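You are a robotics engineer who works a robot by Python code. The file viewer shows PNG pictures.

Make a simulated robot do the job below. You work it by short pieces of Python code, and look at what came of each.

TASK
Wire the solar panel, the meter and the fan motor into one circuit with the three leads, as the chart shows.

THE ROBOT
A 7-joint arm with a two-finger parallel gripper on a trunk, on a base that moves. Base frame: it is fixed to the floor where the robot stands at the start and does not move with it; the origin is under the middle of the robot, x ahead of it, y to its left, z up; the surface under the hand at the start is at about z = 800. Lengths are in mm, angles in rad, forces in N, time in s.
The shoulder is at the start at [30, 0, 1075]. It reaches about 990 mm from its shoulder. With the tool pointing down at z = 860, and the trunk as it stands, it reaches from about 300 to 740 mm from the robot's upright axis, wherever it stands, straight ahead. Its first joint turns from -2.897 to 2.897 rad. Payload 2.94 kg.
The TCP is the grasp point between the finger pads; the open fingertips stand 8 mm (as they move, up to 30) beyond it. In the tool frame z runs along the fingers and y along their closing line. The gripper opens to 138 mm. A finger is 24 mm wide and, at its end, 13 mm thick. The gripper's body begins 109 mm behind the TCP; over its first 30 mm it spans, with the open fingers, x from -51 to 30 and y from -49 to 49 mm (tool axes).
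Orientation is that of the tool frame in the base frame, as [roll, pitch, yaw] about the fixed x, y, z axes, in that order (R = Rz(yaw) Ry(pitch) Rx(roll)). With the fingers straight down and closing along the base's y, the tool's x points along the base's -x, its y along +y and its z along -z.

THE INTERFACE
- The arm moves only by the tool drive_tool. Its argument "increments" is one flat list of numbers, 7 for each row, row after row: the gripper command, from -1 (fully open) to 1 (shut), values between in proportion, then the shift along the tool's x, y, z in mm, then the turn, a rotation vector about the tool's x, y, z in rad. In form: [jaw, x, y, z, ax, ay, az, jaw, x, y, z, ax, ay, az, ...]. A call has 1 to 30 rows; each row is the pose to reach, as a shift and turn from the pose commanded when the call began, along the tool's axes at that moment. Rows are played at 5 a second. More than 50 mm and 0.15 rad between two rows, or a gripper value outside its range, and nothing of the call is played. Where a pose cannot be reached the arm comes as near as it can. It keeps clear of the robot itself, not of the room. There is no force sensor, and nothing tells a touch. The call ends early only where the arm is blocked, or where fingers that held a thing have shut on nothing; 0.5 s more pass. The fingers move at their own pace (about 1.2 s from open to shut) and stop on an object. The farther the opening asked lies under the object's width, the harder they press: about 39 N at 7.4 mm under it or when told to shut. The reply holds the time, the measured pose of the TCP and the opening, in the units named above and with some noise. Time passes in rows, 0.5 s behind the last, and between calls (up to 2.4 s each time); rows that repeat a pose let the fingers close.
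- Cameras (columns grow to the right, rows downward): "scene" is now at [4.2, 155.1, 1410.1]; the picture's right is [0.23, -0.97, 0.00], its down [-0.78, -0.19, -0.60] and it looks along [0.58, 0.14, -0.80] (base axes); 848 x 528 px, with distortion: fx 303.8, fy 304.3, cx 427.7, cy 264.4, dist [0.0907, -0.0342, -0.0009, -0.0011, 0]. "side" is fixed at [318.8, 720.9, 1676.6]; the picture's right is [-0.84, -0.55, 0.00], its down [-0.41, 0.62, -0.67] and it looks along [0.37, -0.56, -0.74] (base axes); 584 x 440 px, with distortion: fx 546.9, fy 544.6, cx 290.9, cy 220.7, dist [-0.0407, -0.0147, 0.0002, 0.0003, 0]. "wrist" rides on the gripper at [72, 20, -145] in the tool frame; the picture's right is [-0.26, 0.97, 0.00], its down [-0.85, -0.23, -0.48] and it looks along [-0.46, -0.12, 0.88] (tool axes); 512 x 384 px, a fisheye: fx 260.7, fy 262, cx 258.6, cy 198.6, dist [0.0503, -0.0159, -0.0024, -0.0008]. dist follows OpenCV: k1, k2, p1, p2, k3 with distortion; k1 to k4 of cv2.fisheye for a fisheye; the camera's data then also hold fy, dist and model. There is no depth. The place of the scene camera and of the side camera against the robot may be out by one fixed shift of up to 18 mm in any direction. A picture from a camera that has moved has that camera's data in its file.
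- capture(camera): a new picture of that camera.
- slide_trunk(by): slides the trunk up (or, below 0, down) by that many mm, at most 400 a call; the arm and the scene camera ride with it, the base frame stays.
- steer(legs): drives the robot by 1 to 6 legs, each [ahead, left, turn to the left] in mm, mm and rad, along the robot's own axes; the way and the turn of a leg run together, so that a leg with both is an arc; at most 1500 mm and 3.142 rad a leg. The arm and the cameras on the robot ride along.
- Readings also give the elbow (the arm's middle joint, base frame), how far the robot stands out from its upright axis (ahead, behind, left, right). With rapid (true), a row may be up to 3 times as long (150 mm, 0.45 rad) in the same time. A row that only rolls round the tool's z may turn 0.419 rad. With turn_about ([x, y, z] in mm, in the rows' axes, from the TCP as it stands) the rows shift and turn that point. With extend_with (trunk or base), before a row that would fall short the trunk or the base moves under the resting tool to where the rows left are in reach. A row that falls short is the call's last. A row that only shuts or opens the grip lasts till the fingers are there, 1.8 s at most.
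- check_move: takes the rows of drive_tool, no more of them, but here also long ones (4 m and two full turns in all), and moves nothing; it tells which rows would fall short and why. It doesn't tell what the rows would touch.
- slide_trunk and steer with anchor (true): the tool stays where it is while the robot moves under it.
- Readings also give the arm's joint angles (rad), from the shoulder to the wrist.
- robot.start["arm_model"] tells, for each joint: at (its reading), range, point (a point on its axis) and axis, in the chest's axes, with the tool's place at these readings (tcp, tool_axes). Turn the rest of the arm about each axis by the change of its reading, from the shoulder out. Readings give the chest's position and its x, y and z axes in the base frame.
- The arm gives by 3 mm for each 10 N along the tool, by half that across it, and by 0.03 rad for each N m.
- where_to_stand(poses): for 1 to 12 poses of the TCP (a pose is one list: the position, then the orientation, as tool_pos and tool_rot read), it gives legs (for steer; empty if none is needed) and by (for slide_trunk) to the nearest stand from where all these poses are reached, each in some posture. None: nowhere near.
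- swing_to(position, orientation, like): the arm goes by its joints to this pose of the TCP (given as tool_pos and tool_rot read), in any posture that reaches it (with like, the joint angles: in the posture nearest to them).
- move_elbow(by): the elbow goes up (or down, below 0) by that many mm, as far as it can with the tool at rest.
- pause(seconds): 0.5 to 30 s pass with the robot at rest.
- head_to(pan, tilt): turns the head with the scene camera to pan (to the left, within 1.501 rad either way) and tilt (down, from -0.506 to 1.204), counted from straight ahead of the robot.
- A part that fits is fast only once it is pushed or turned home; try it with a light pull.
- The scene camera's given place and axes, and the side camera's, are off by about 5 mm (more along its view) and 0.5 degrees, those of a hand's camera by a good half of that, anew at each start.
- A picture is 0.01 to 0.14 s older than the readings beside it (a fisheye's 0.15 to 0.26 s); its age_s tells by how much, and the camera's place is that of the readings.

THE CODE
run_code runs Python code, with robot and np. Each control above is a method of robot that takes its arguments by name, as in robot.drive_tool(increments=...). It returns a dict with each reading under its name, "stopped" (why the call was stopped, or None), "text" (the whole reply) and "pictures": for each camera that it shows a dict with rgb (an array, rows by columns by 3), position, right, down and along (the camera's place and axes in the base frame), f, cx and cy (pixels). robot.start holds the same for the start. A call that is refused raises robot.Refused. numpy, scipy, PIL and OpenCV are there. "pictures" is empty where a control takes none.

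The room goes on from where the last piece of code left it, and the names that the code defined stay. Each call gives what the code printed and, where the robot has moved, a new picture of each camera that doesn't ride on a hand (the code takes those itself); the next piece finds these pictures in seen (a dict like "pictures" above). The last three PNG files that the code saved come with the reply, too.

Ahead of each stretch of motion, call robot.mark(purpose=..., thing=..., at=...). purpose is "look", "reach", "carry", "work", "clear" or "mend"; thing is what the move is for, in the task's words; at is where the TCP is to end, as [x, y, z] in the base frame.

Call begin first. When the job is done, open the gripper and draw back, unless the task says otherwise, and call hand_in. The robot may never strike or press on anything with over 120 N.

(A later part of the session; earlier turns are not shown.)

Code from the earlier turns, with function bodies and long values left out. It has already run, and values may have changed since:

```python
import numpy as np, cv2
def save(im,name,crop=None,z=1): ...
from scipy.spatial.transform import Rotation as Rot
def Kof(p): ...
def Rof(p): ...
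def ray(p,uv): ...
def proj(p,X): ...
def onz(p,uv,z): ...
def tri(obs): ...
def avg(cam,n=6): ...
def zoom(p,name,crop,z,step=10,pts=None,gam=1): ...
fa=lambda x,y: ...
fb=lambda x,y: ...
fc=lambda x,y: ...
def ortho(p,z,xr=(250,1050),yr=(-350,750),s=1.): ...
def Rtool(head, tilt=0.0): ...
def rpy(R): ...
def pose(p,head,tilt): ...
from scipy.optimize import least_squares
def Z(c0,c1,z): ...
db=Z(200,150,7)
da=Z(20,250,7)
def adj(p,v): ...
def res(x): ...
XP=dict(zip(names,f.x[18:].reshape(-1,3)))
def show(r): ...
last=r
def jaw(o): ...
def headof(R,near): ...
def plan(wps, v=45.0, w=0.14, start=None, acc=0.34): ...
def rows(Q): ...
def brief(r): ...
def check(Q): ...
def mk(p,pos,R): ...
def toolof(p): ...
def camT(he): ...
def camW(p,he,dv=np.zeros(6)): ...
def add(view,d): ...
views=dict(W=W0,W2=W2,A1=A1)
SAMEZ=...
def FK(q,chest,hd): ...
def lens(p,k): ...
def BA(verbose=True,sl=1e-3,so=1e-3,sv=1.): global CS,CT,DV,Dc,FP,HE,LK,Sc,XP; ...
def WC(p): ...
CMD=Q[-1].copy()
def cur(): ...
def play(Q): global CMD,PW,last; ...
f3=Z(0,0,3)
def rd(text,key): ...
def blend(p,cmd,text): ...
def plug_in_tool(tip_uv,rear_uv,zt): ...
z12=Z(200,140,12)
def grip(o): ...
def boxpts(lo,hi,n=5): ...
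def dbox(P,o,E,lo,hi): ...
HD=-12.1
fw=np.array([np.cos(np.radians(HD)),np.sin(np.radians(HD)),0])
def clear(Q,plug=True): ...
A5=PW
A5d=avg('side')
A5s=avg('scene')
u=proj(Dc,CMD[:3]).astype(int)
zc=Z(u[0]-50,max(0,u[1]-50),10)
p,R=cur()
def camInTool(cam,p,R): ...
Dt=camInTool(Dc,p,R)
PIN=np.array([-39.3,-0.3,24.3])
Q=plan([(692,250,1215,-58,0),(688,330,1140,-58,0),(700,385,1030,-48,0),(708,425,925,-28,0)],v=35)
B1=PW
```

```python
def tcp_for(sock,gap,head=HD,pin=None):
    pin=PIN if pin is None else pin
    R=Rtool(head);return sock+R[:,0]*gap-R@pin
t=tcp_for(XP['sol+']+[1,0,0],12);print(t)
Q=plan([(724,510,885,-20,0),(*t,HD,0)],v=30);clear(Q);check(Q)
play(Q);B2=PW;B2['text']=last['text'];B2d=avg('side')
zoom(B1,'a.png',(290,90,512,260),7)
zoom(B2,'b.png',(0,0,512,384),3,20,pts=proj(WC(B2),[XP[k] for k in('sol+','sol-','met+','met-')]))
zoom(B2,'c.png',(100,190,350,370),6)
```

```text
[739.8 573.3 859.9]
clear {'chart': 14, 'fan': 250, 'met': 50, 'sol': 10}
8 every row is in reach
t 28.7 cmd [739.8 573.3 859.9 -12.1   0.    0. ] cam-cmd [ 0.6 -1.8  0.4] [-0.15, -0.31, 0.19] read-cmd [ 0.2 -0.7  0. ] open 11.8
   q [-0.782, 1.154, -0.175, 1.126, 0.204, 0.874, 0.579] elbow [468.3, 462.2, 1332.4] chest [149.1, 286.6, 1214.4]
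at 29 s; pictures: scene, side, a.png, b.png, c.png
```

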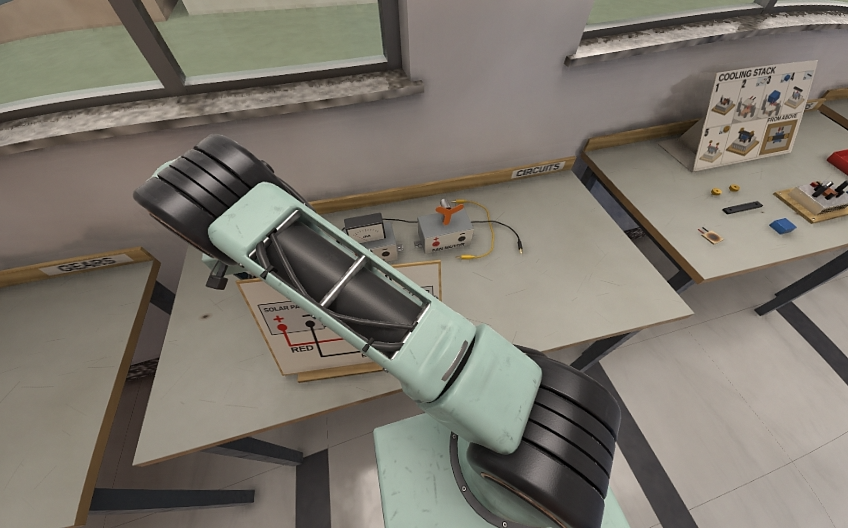

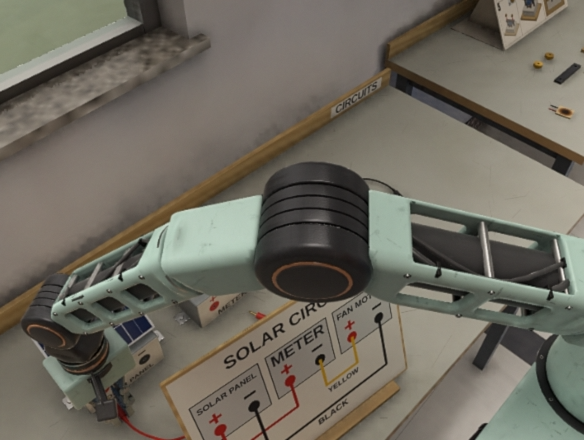

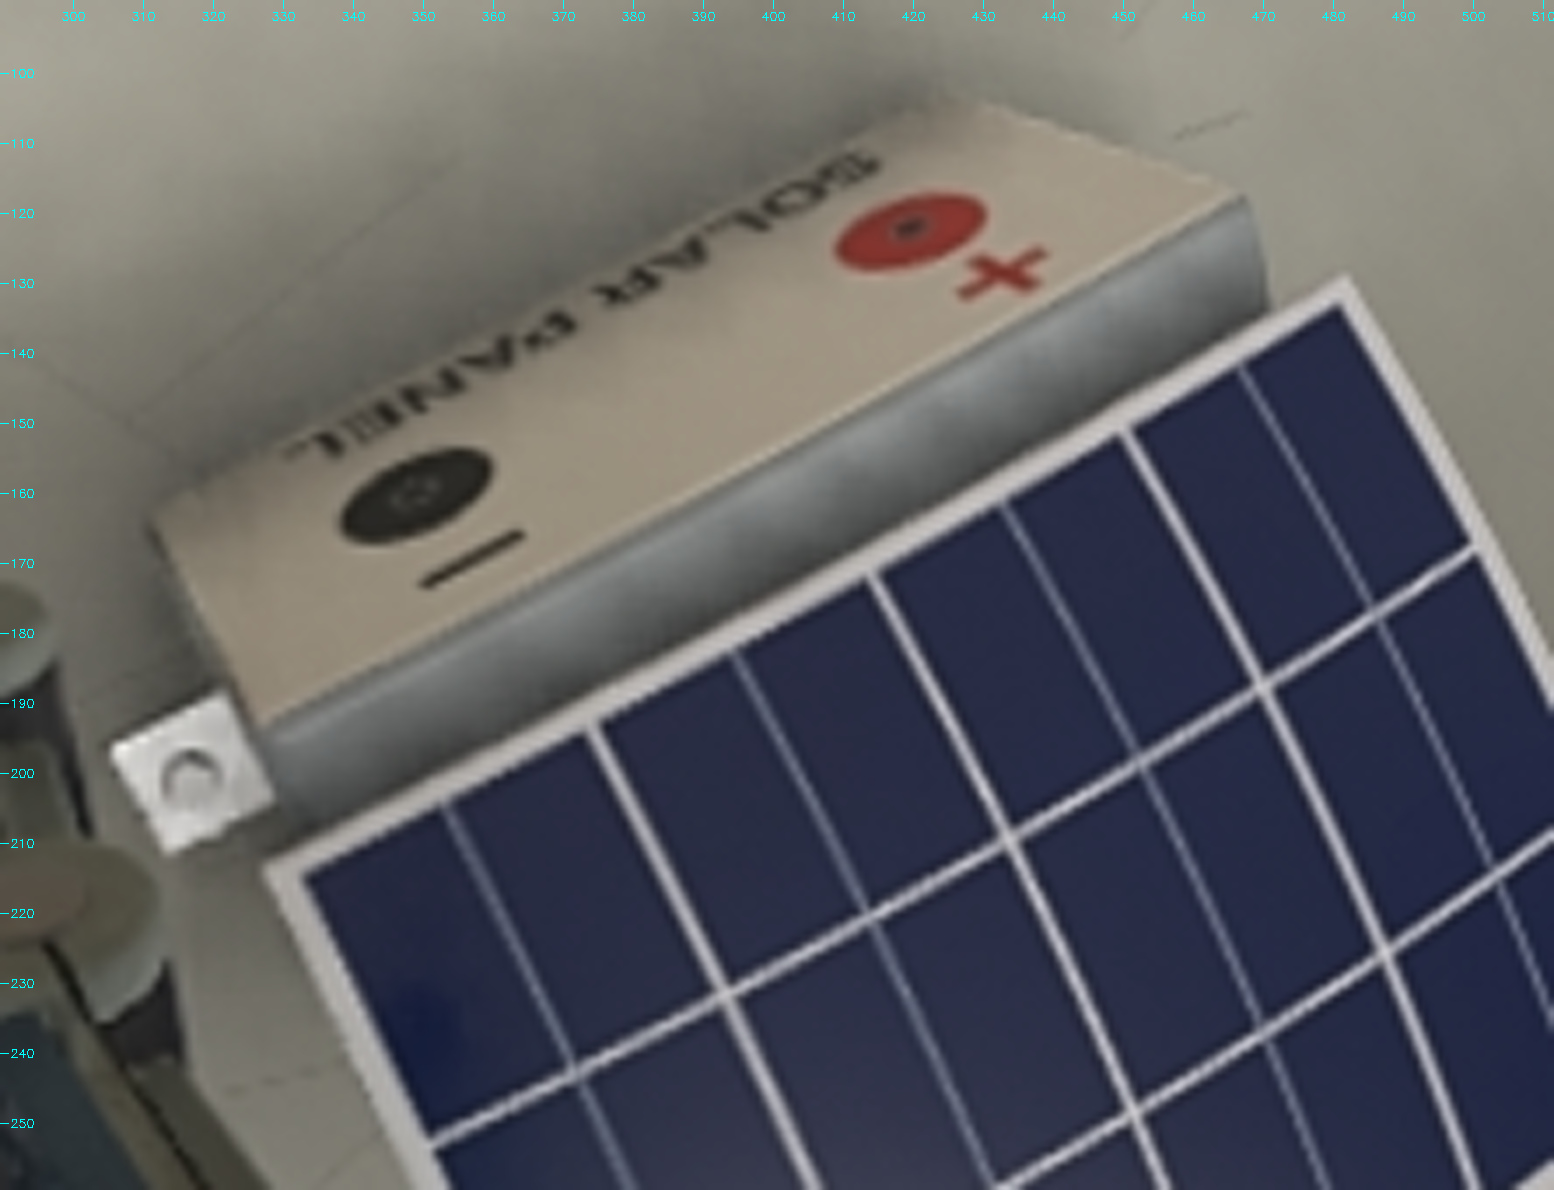

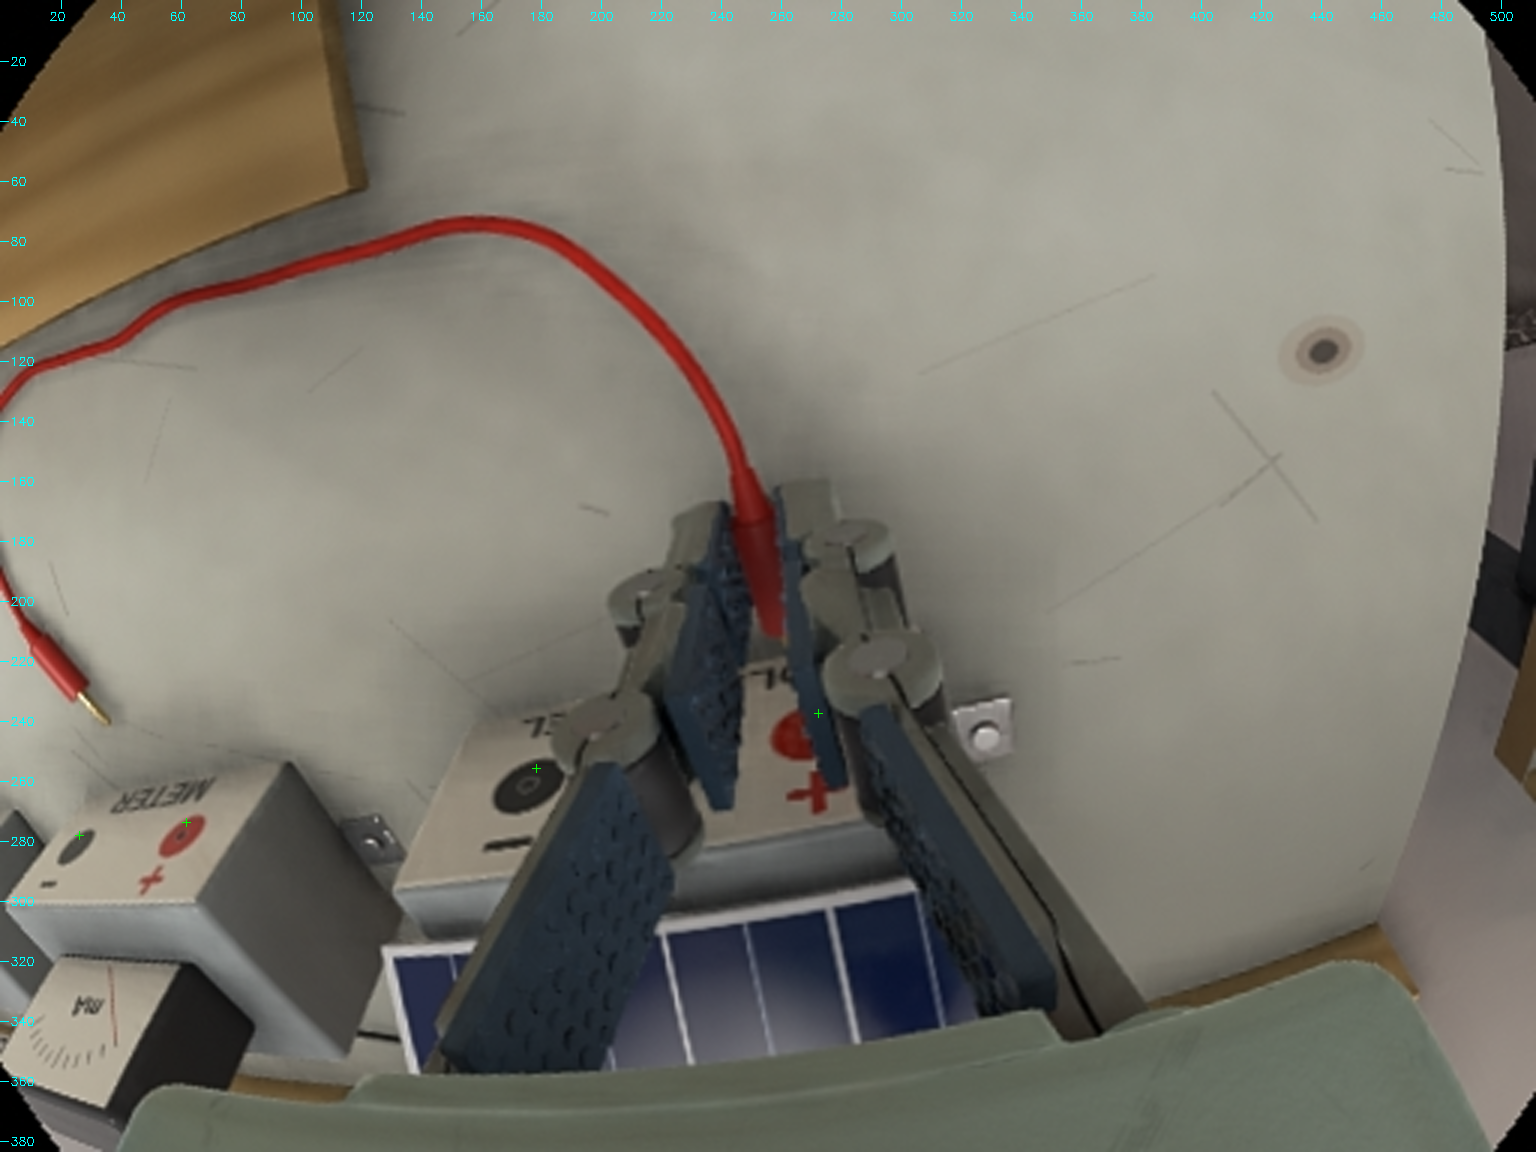

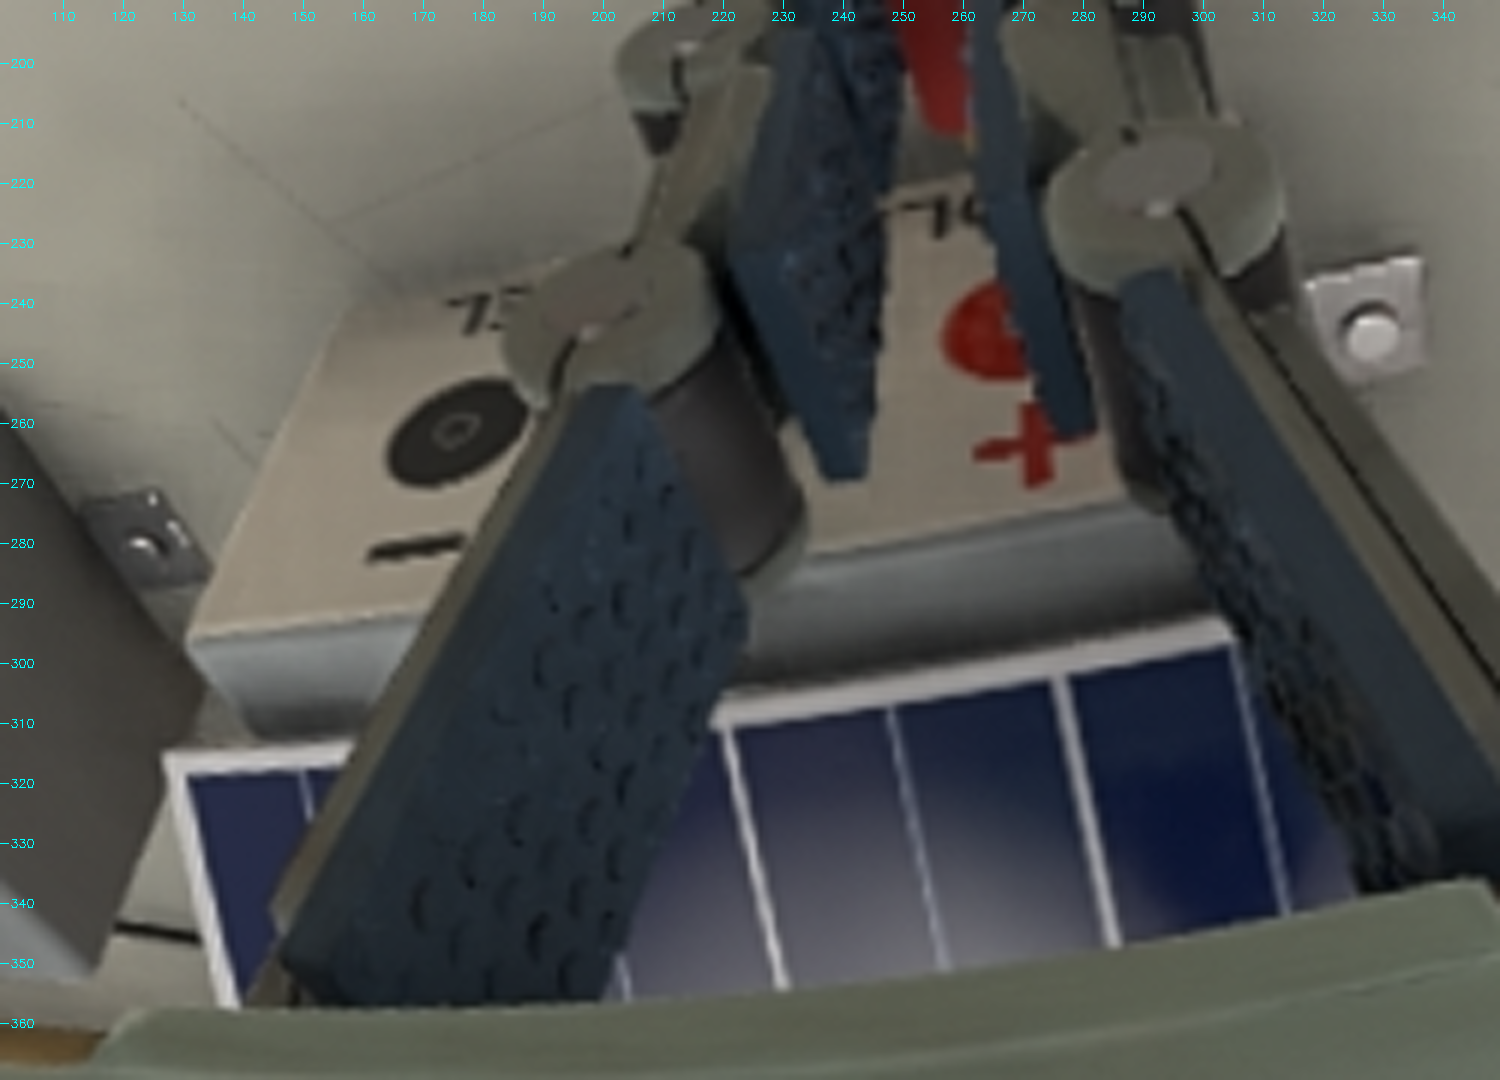

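```python
e=Z(290,90,7);g6=Z(100,190,6)
add('B1',{'sol-':e(416,496),'sol+':e(911,231),'plusS':e(1002,273),'minusS':e(472,560),'sTFR':e(262,733),'sTFL':e(1245,195),'pBR':e(262,870),'pBL':e(1349,275),'g2':e(871,573),'g3':e(1124,431),'g0':e(300,878)})
add('B2',{'sol-':g6(460,433),'plusS':g6(1036,445),'sTFR':g6(186,645),'pBR':g6(162,752),'g0':g6(185,774),'g2':g6(727,727),'g3':g6(1061,676)})
add('B1',{k:f3(*v) for k,v in {'spot':(1459,65),'tA':(1406,100),'tB':(1494,190),'tX':(1454,149),'d1':(1019,252),'d2':(1043,255),'d3':(1372,329),'d4':(1405,319),'d5':(850,403),'d6':(432,466),'d7':(453,523),'met-':(485,776),'mbTFR':(406,861),'fan+':(283,877),'fan-':(213,911),'fTFL':(292,916),'fTFR':(168,965),'fBFL':(352,807),'blkN':(67,855),'mbTBL':(858,874),'pTR':(1148,1003)}.items()})
add('B2',{k:f3(*v) for k,v in {'spot':(1324,351),'tA':(1212,390),'tB':(1319,523),'tX':(1272,461),'d1':(579,506),'d2':(610,513),'d3':(1069,663),'d4':(1121,658),'d5':(389,619),'d6':(50,562),'d7':(68,616),'met-':(76,847),'met+':(182,836),'mbTFR':(7,906),'mbTBL':(346,1058),'fBFL':(16,809)}.items()})
add('D',{'plusS':da(555,942),'minusS':da(853,720),'mbTFR':db(421,765),'mbTBL':da(1025,200)})
add('W2',{'spot':fc(778,274)})
SAMEZ[2]+=['spot','tA','tB','tX','d1','d2','d3','d4','d5','d6','d7']
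views['B1']=blend(B1,B1['cmd'],B1['text']);views['B2']=blend(B2,B2['cmd'],B2['text'])
import time;t0=time.time()
BA(['sol+','sol-','met+','met-','fan+','fan-','plusS','sTFR','pBR','g2','g3','g0','spot','tX','d1','d6','redR','mbTFR','mbTBL','fBFL','pTR','pBL'],sv=1.5,so=1);print(time.time()-t0)
def intool(X,v):
    c=CS[v];return CT['position']+Rof(CT)@(Rof(c).T@(X-c['position']))
print('sock in tool',intool(XP['sol+'],'B2'),intool(XP['sol-'],'B2'),'pin',PIN, 'A2 tip',intool(XP['redR'],'A2'))
```

```text
cost 158.1 285 HE [-2.4  1.4  8.4] [-0.16, 0.06, -0.39] [0.6 0.4 1.3] fing [11.7  6.9 27.7  0.5] [0.3 0.9 1.5 0.7]
 S [ 14.7  -6.3 -14.9] [ 0.1 -0.  -0.4] D [  9.2  -7.4 -13.9] [-0.  -0.2  0.1] lens [-0.0, 0.0, -0.0, 0.0, -0.0, -0.0, 0.0, -0.0, -0.0] odo [1.188, 0.5, -0.002]
  W [ 0.1  0.  -0.1] [0.14, 0.05, -0.01]
  W2 [1.1 0.4 1. ] [0.12, -0.19, -0.03]
  A1 [-0.   0.9  1.3] [0.25, -0.2, 0.75]
  A2 [-0.8 -0.7  1.6] [0.03, 0.09, -0.28]
  B1 [-0.1 -1.  -1.2] [0.08, -0.0, -0.11]
  B2 [-0.5  0.4 -2.3] [-0.08, 0.04, -0.11]
  fan+ [692.2 111.2 838. ] [0.8 0.9 1.5] {'W': 0.1, 'D': 0.1, 'S': 0.3, 'W2': 0.3, 'B1': 0.2}
  fan- [675.3  32.2 837.5] [0.8 0.8 1.5] {'W': 0.1, 'D': 0.5, 'S': 0.6, 'A1': 0.7, 'B1': 0.4}
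  fBFL [700.3 144.3 800.6] [0.8 0.9 1.6] {'W': 0.9, 'D': 0.4, 'S': 0.1, 'W2': 0.5, 'B1': 0.2, 'B2': 0.5}
  redR [ 382.1 -181.1  804.4] [1.  0.9 1.5] {'W': 0.4, 'D': 0.6, 'S': 0.2, 'A1': 0.5, 'W2': 0.8, 'A2': 0.5}
  met- [723.9 257.9 837.9] [0.7 0.8 1.5] {'W': 0.2, 'D': 0.3, 'W2': 0.2, 'B1': 0.3, 'B2': 0.3}
  met+ [740.6 336.6 837.8] [0.8 0.9 1.5] {'W': 0.1, 'D': 0.2, 'W2': 0.2, 'B2': 0.1}
  pTR [857.9 425.  952.3] [1.2 0.9 1.6] {'W': 0.3, 'D': 0.7, 'S': 0.2, 'W2': 0.6, 'B1': 0.4}
  pBR [775.3 441.9 881. ] [0.9 0.8 1.5] {'W': 0.4, 'D': 0.2, 'W2': 0.5, 'B1': 0.4, 'B2': 0.3}
  sol- [772.3 483.5 837.8] [0.9 0.8 1.5] {'W2': 0.1, 'D': 0.1, 'B1': 0.2, 'B2': 0.1}
  sol+ [788.9 561.9 837.9] [1.1 0.9 1.5] {'W2': 0.2, 'D': 0.2, 'B1': 0.1}
  pBL [808.4 598.3 882.4] [1.2 1.  1.7] {'W2': 0.4, 'D': 0.3, 'B1': 0.1}
  plusS [788.9 561.8 860.6] [1.1 0.9 1.6] {'B1': 0.3, 'B2': 0.1, 'D': 0.3}
  sTFR [766.4 451.1 871.8] [0.9 0.9 1.5] {'B1': 0.0, 'B2': 0.0}
  g2 [793.7 520.1 883.5] [1.1 0.9 1.5] {'B1': 0.0, 'B2': 0.0}
  g3 [802.  557.7 883.4] [1.1 0.9 1.5] {'B1': 0.0, 'B2': 0.0}
  g0 [777.9 444.9 883.3] [0.9 0.9 1.5] {'B1': 0.3, 'B2': 0.3}
  spot [770.1 737.1 797.7] [1.3 1.3 1.6] {'B1': 0.1, 'B2': 0.0, 'W2': 0.2}
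  tX [796.  711.7 797.6] [1.4 1.3 1.6] {'B1': 0.2, 'B2': 0.2}
  d1 [720.4 525.7 797.9] [1.  0.8 1.5] {'B1': 0.3, 'B2': 0.2}
  d6 [632.8 323.9 797.7] [0.8 0.9 1.5] {'B1': 0.1, 'B2': 0.1}
  mbTFR [718.6 225.1 870.2] [0.8 1.2 1.7] {'B1': 0.5, 'B2': 0.7, 'D': 0.3}
  mbTBL [832.4 352.4 871.3] [1.1 1.  1.7] {'B1': 0.6, 'B2': 0.6, 'D': 0.3}
0.9935481548309326
sock in tool [-50.6  -0.7  19.9] [-50.9 -80.8  20.2] pin [-39.3  -0.3  24.3] A2 tip [-32.1  -3.1  47.2]
at 29 s; pictures: none, as the robot has not moved
```

```python
def step(d,o=None,dh=0.,n=2):
    p,R=cur();q=CMD.copy();q[:3]=p+R@np.array(d,float);q[3]+=dh
    if o is not None:q[4]=o
    return np.array([CMD+(q-CMD)*(i+1)/n for i in range(n)])
def tool_from_cam(c):
    R=Rof(c)@Rof(CT).T;return c['position']-R@CT['position'],R
def cam_from_tool(p,t,R): return mk(p,t+R@CT['position'],R@Rof(CT))
def pnp(p,X,uv,t0,R0_,sp=3.,sr=.006):
    X=np.array(X);uv=np.array(uv)
    def rs(x): return np.r_[((proj(cam_from_tool(p,t0+x[:3],Rot.from_rotvec(x[3:]).as_matrix()@R0_),X)-uv)/.3).ravel(),x[:3]/sp,x[3:]/sr]
    f=least_squares(rs,np.zeros(6),x_scale=[1,1,1,.005,.005,.005],loss='soft_l1');f=least_squares(rs,f.x,x_scale=[1,1,1,.005,.005,.005],loss='cauchy',f_scale=2)
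    return t0+f.x[:3],Rot.from_rotvec(f.x[3:]).as_matrix()@R0_,np.linalg.norm(f.fun[:-6].reshape(-1,2),axis=1)*.3
def gray(p):
    g=p['rgb'].astype(np.float32).mean(2);return g
def track(ref,tR,new,keys,half=7):
    # ref picture with known tool pose tR; returns the tool pose of new
    t,R=tR;c0=cam_from_tool(ref,t,R)
    Ra,Rb=Rtool(ref['cmd'][3],ref['cmd'][5]),Rtool(new['cmd'][3],new['cmd'][5])
    t1=t+R@Ra.T@(new['cmd'][:3]-ref['cmd'][:3]);R1=R@Ra.T@Rb;c1=cam_from_tool(new,t1,R1)
    g0,g1=gray(ref),gray(new);X=[];UV=[];ks=[]
    for k in keys:
        u0=proj(c0,XP[k]);u1=proj(c1,XP[k])
        if min(*u0,*u1)<half or max(u0[0],u1[0])>511-half: continue
        T=cv2.resize(cv2.getRectSubPix(g0,(2*half+1,)*2,tuple(map(float,u0))),None,fx=8,fy=8,interpolation=cv2.INTER_CUBIC)
        I=cv2.resize(cv2.getRectSubPix(g1,(2*half+21,)*2,tuple(map(float,u1))),None,fx=8,fy=8,interpolation=cv2.INTER_CUBIC)
        m=cv2.matchTemplate(I,T,cv2.TM_CCOEFF_NORMED);_,sc,_,loc=cv2.minMaxLoc(m)
        if sc>.88: X.append(XP[k]);UV.append(u1+(np.array(loc)-80)/8);ks.append(k)
    t2,R2,e=pnp(new,X,UV,t1,R1)
    print('track',dict(zip(ks,e.round(1).tolist())),'dev(tool)',R2.T@(t2-t1),np.degrees(Rot.from_matrix(R1.T@R2).as_rotvec()).round(2).tolist())
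    return t2,R2
def rel(tR,k):
    t,R=tR;d=R.T@(XP[k]-t)-PIN;print(k,'- pin (tool axes)',d,'axis',np.round(R.T@fw,3).tolist());return d
KS=['sol-','plusS','sTFR','pBR','g2','g3','spot','tX','d1','d2','d3','d4','met+','met-','mbTBL','tA','tB']
tB2=tool_from_cam(CS['B2']);d=rel(tB2,'sol+')
play(step(d+[4,0,0]));B3=PW
tB3=track(B2,tB2,B3,KS);d=rel(tB3,'sol+')
zoom(B3,'a.png',(140,160,340,320),7,pts=proj(cam_from_tool(B3,*tB3),[XP['sol+'],XP['sol-'],XP['plusS']]))
```

```text
sol+ - pin (tool axes) [-11.3  -0.4  -4.4] axis [-1.0, 0.0, 0.003]
t 29.5 cmd [746.9 571.4 864.3 -12.1   0.    0. ] cam-cmd [ 1.  -1.9 -0.2] [-0.18, -0.19, 0.03] read-cmd [1.3 1.2 0.2] open 11.8
   q [-0.771, 1.162, -0.176, 1.094, 0.202, 0.901, 0.576] elbow [472.3, 461.0, 1323.6] chest [149.2, 286.7, 1214.4] 
track {'sol-': 0.2, 'sTFR': 0.1, 'pBR': 0.2, 'g3': 0.1, 'spot': 0.1, 'tX': 0.1, 'd1': 0.3, 'd2': 0.2, 'd3': 1.1, 'd4': 1.2, 'met+': 0.1, 'met-': 0.0, 'mbTBL': 1.5, 'tA': 0.2, 'tB': 0.1} dev(tool) [1.1 0.8 0.6] [-0.14, 0.0, 0.03]
sol+ - pin (tool axes) [-5.1 -0.8 -0.6] axis [-1.0, 0.001, 0.003]
at 30 s; pictures: scene, side, a.png
```

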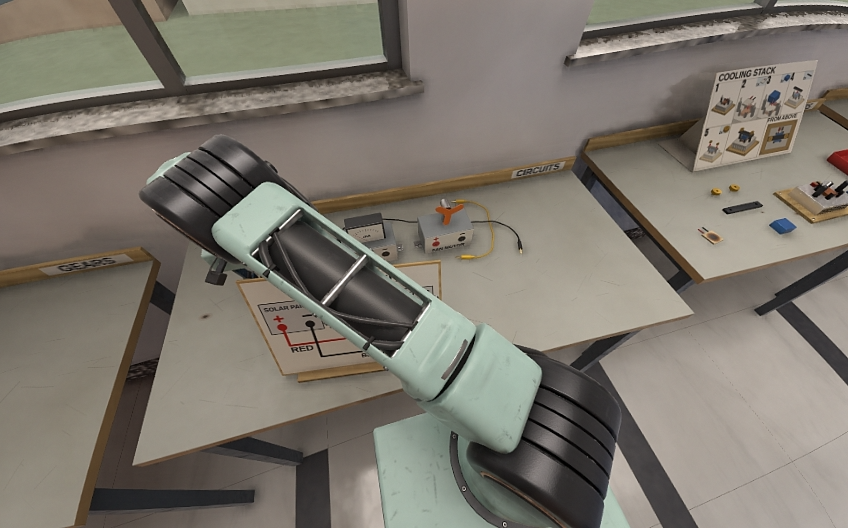

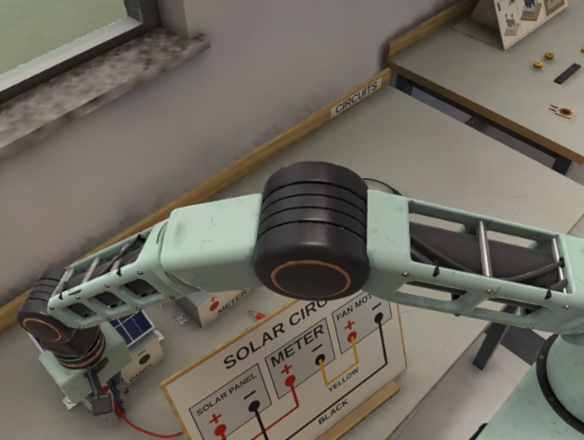

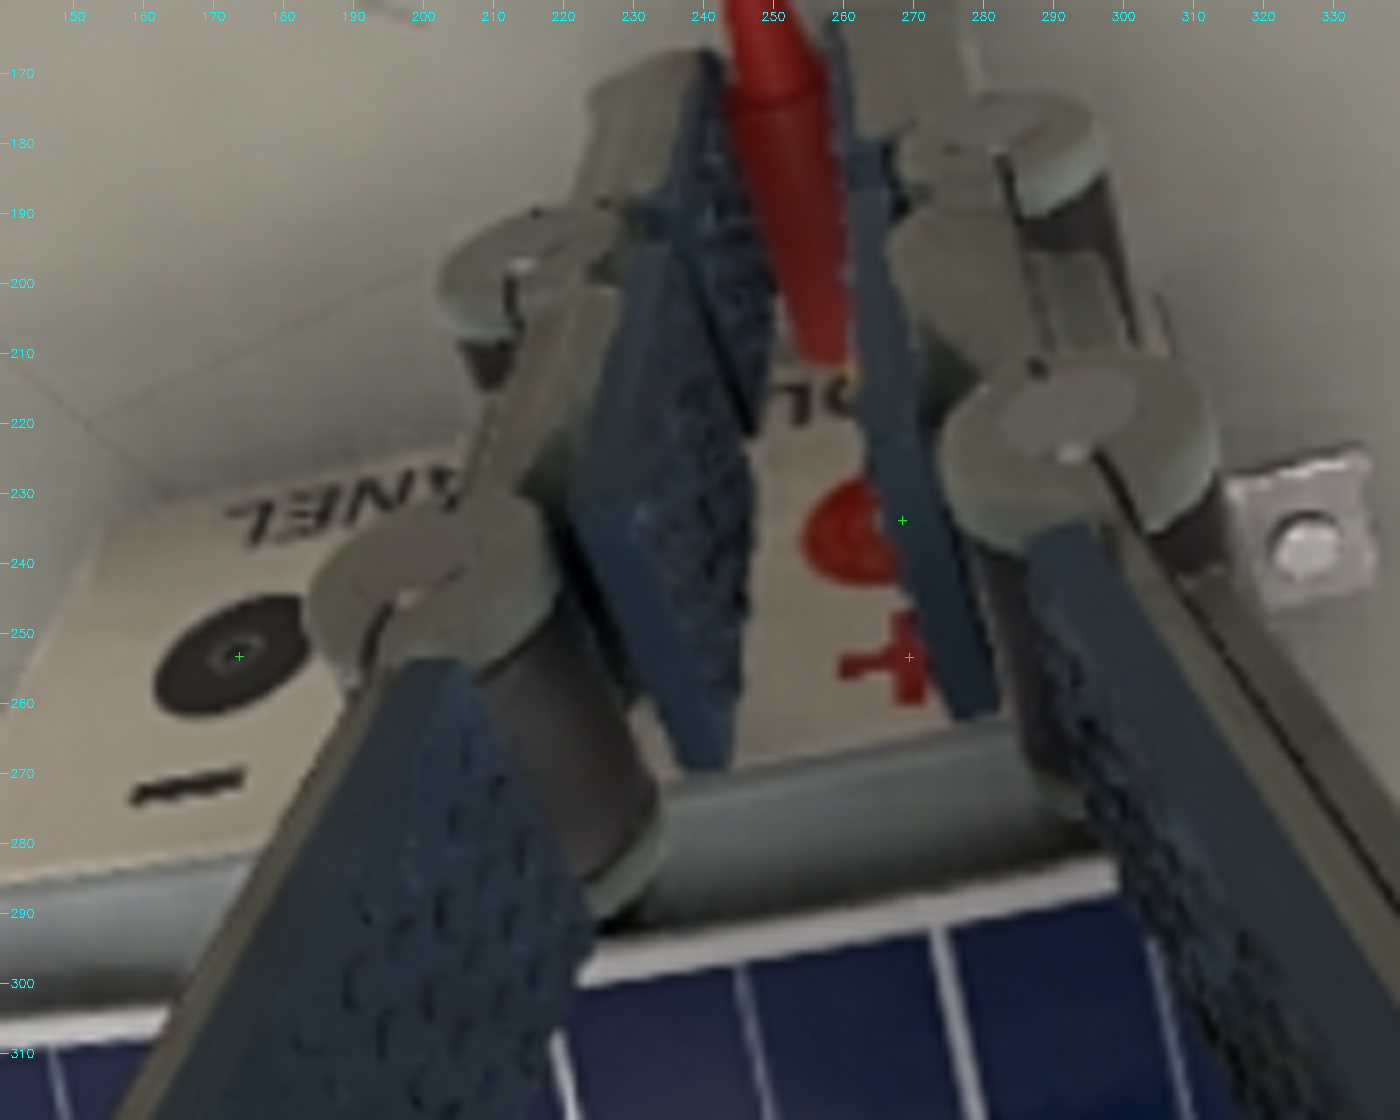

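```python
def feed(d,xs,o=None):
    p,R=cur();Q=[]
    for x in xs:
        q=CMD.copy();q[:3]=p+R@np.array([-x,d[1],d[2]]);Q.append(q)
    return np.array(Q)
robot.mark(purpose='work',thing='red lead into solar panel +',at=[770,566,865])
play(feed(d,[3,6,9.5,13]));B4=PW
tB4=track(B3,tB3,B4,KS);d=rel(tB4,'sol+')
def pair(ps,name,crop=(215,150,300,260),z=7,gam=.7):
    im=np.hstack([p['rgb'][crop[1]:crop[3],crop[0]:crop[2]] for p in ps]);save((255*(im/255.)**gam).astype(np.uint8),name,None,z)
pair([B3,B4],'a.png')
```

```text
t 30.8 cmd [759.4 567.9 864.9 -12.1   0.    0. ] cam-cmd [-6.1  1.4 -0.6] [-0.02, 0.47, 0.1] read-cmd [-6.5  2.1  0.7] open 11.8
   q [-0.756, 1.187, -0.173, 1.038, 0.202, 0.941, 0.571] elbow [477.9, 456.6, 1317.6] chest [148.9, 288.4, 1215.1] 
track {'sol-': 0.1, 'plusS': 0.8, 'sTFR': 0.7, 'pBR': 0.1, 'g3': 0.2, 'spot': 0.1, 'tX': 0.0, 'd1': 0.6, 'd2': 0.2, 'd3': 0.4, 'd4': 0.1, 'met+': 0.2, 'met-': 0.1, 'mbTBL': 1.7, 'tA': 0.1, 'tB': 0.0} dev(tool) [ 5.5 -0.3 -1.4] [0.09, 0.59, 0.01]
sol+ - pin (tool axes) [2.1 0.3 1.1] axis [-1.0, 0.001, -0.008]
at 31 s; pictures: scene, side, a.png
```

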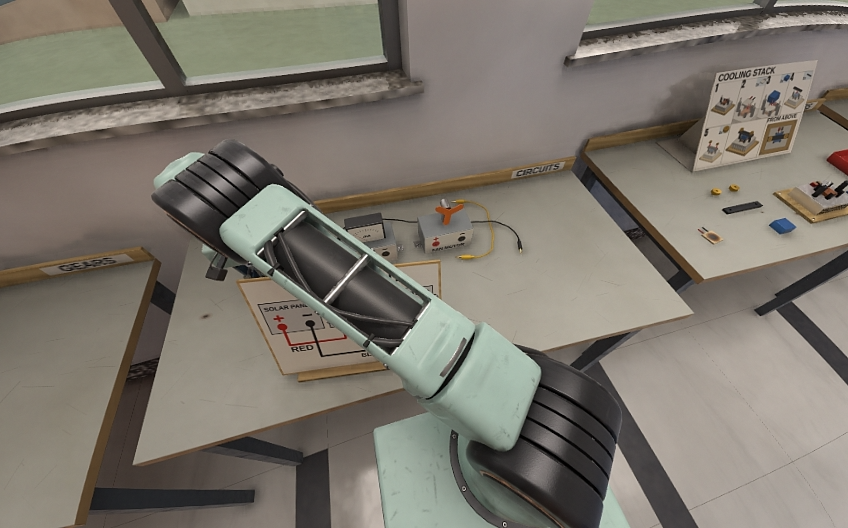

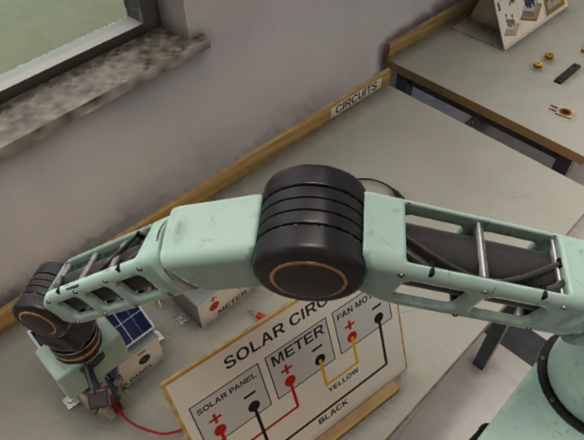

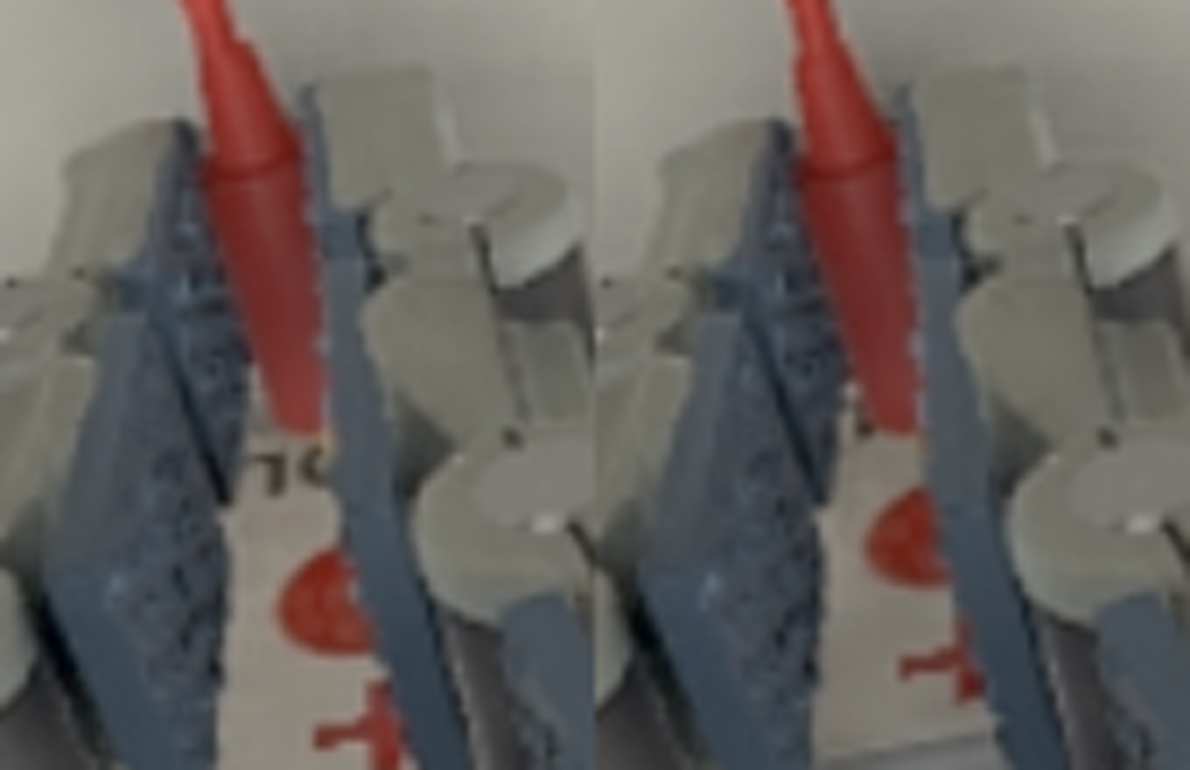

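```python
def snap(n=6):
    p=avg('wrist',n);p['cmd']=CMD.copy();p['text']=last['text'];return p
B4b=snap(10)
tB4b=track(B3,tB3,B4b,KS);d=rel(tB4b,'sol+')
print(toolof(B4b)[0]-CMD[:3])
for P in (B2,B3,B4): print(P['age_s'])
pair([B3,B4b],'a.png',(235,150,290,255),12)
df=np.abs(B4b['rgb'].astype(int)-B4['rgb']).astype(np.uint8)*6;save(df,'b.png',None,2)
print(proj(CT,PIN),proj(CT,PIN+[2,0,0]),proj(cam_from_tool(B4b,*tB4b),XP['sol+']))
Dn=avg('side',10);zoom(Dn,'c.png',(50,340,170,440),10)
```

```text
track {'sol-': 0.1, 'plusS': 0.8, 'sTFR': 0.7, 'pBR': 0.1, 'g3': 0.2, 'spot': 0.0, 'tX': 0.1, 'd1': 0.6, 'd2': 0.2, 'd3': 0.4, 'd4': 0.1, 'met+': 0.2, 'met-': 0.1, 'mbTBL': 1.7, 'tA': 0.1, 'tB': 0.0} dev(tool) [ 5.5 -0.3 -1.4] [0.09, 0.59, 0.01]
sol+ - pin (tool axes) [2.1 0.3 1.1] axis [-1.0, 0.001, -0.008]
[-6.1  1.4 -0.6]
0.218
0.215
0.227
[267.8 227.8] [267.2 225.6] [267.5 224.6]
at 31 s; pictures: a.png, b.png, c.png
```

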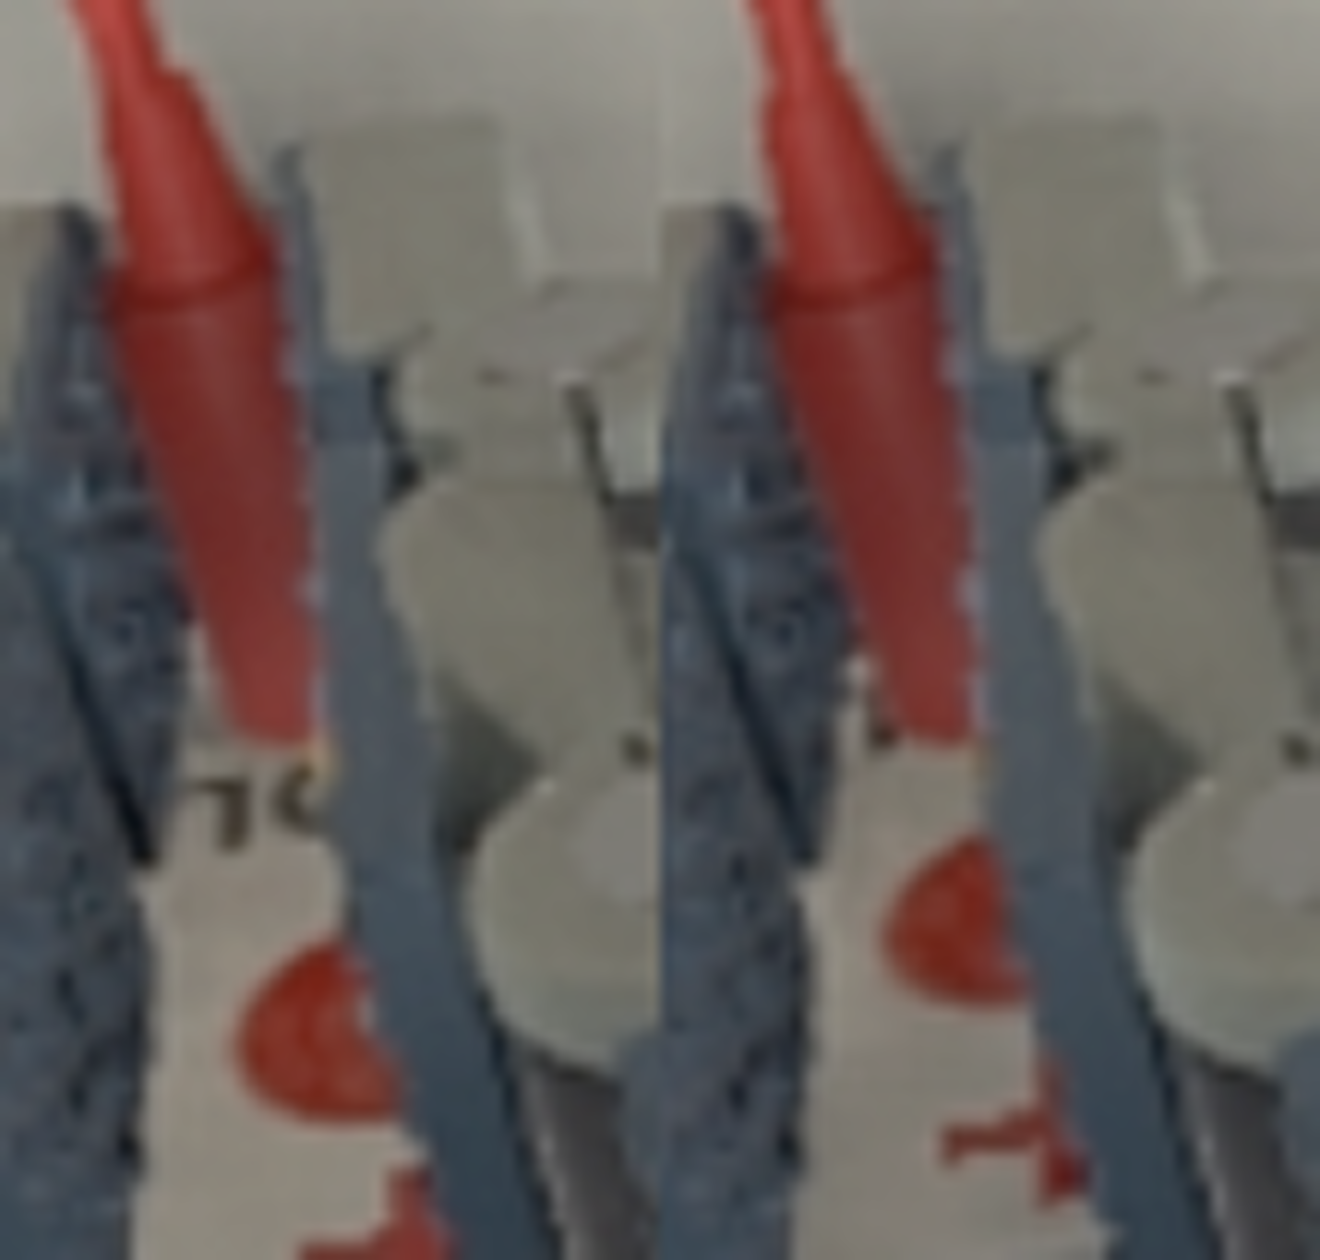

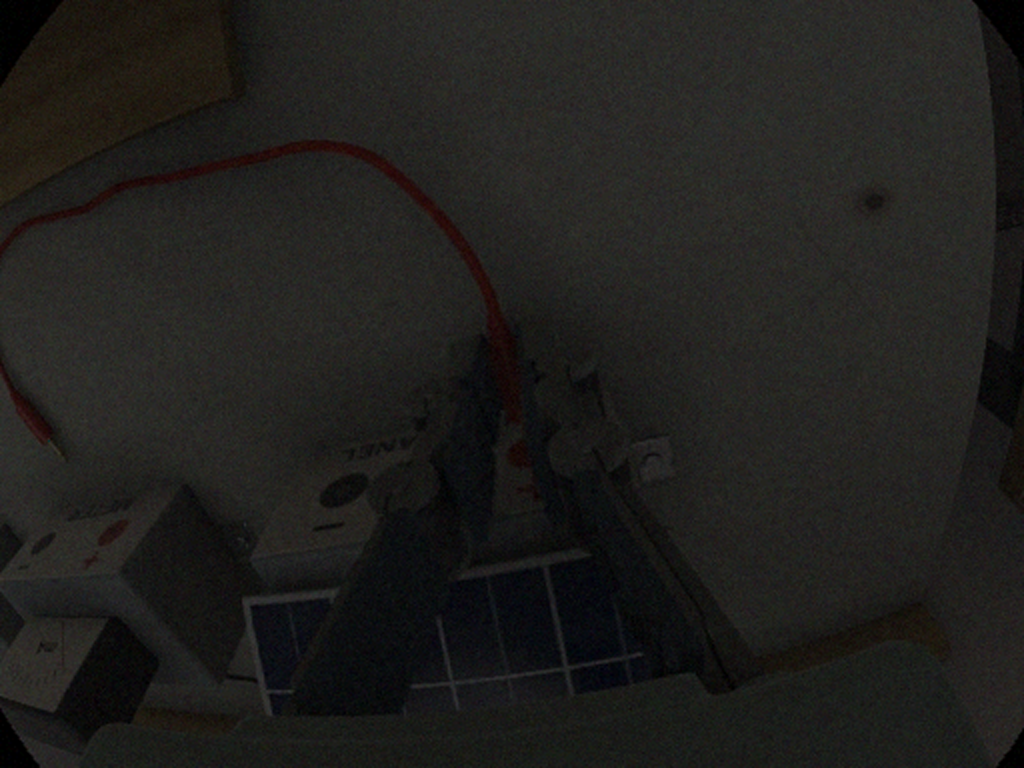

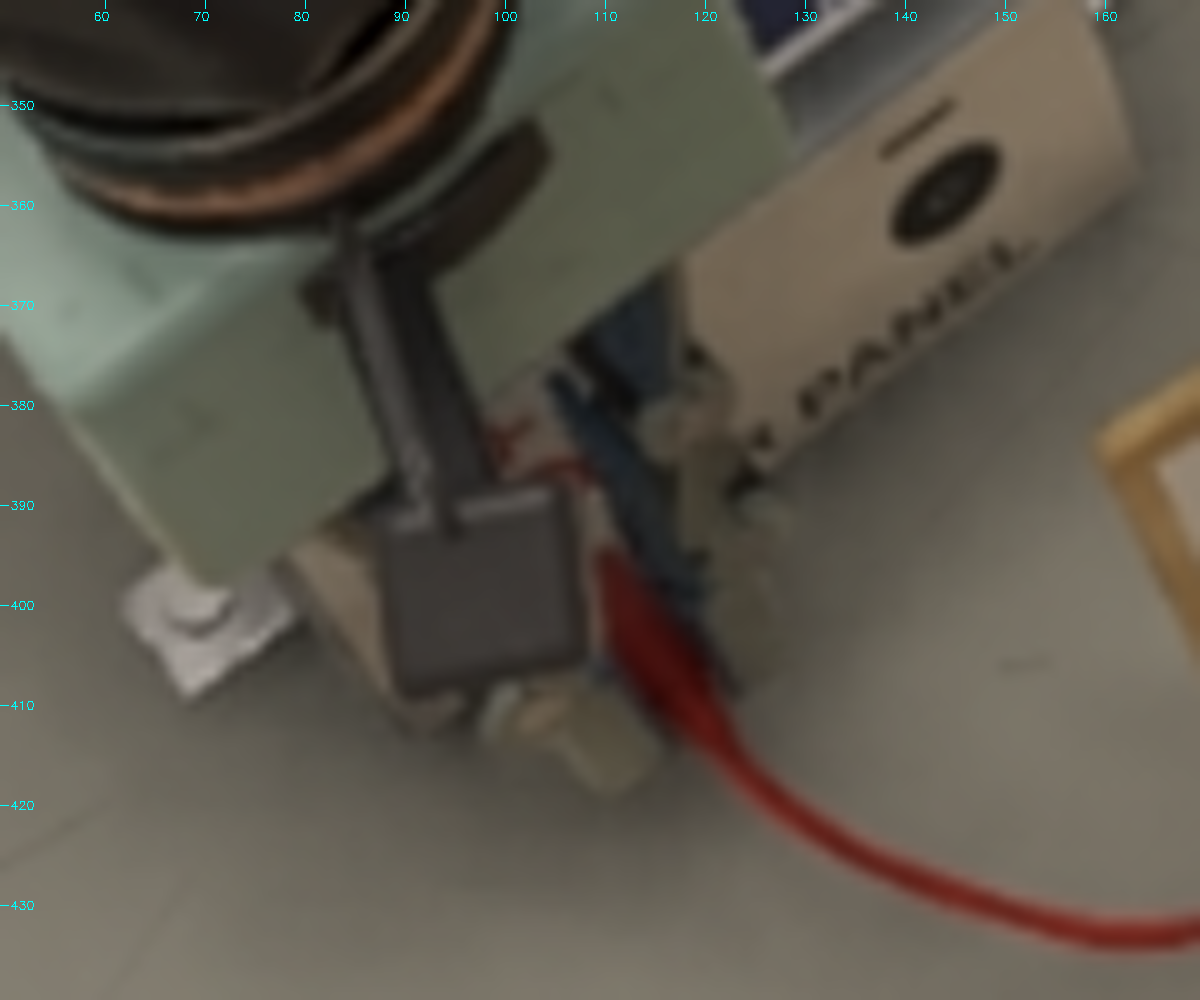

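```python
play(feed([0,.2,1.0],[1,4]));B5=PW
tB5=track(B4,tB4,B5,KS);d=rel(tB5,'sol+')
pair([B4,B5],'a.png',(235,150,290,255),10)
```

```text
t 31.5 cmd [763.4 567.2 863.9 -12.1   0.    0. ] cam-cmd [-0.9 -1.8 -2.2] [-0.16, 0.36, 0.12] read-cmd [-2.4  1.2 -0.9] open 11.8
   q [-0.745, 1.204, -0.173, 1.005, 0.201, 0.951, 0.565] elbow [483.7, 457.3, 1311.3] chest [149.9, 287.7, 1213.9] 
track {'sol-': 0.1, 'plusS': 0.1, 'sTFR': 0.1, 'pBR': 0.3, 'g2': 1.8, 'g3': 0.1, 'spot': 0.1, 'tX': 0.1, 'd1': 0.2, 'd2': 0.1, 'd3': 0.1, 'd4': 0.2, 'met+': 0.1, 'met-': 0.1, 'mbTBL': 0.2, 'tA': 0.3, 'tB': 0.2} dev(tool) [ 2.3 -0.2  1.4] [-0.02, 0.09, -0.06]
sol+ - pin (tool axes) [ 3.8  0.3 -1.4] axis [-1.0, -0.0, -0.009]
at 31 s; pictures: scene, side, a.png
```

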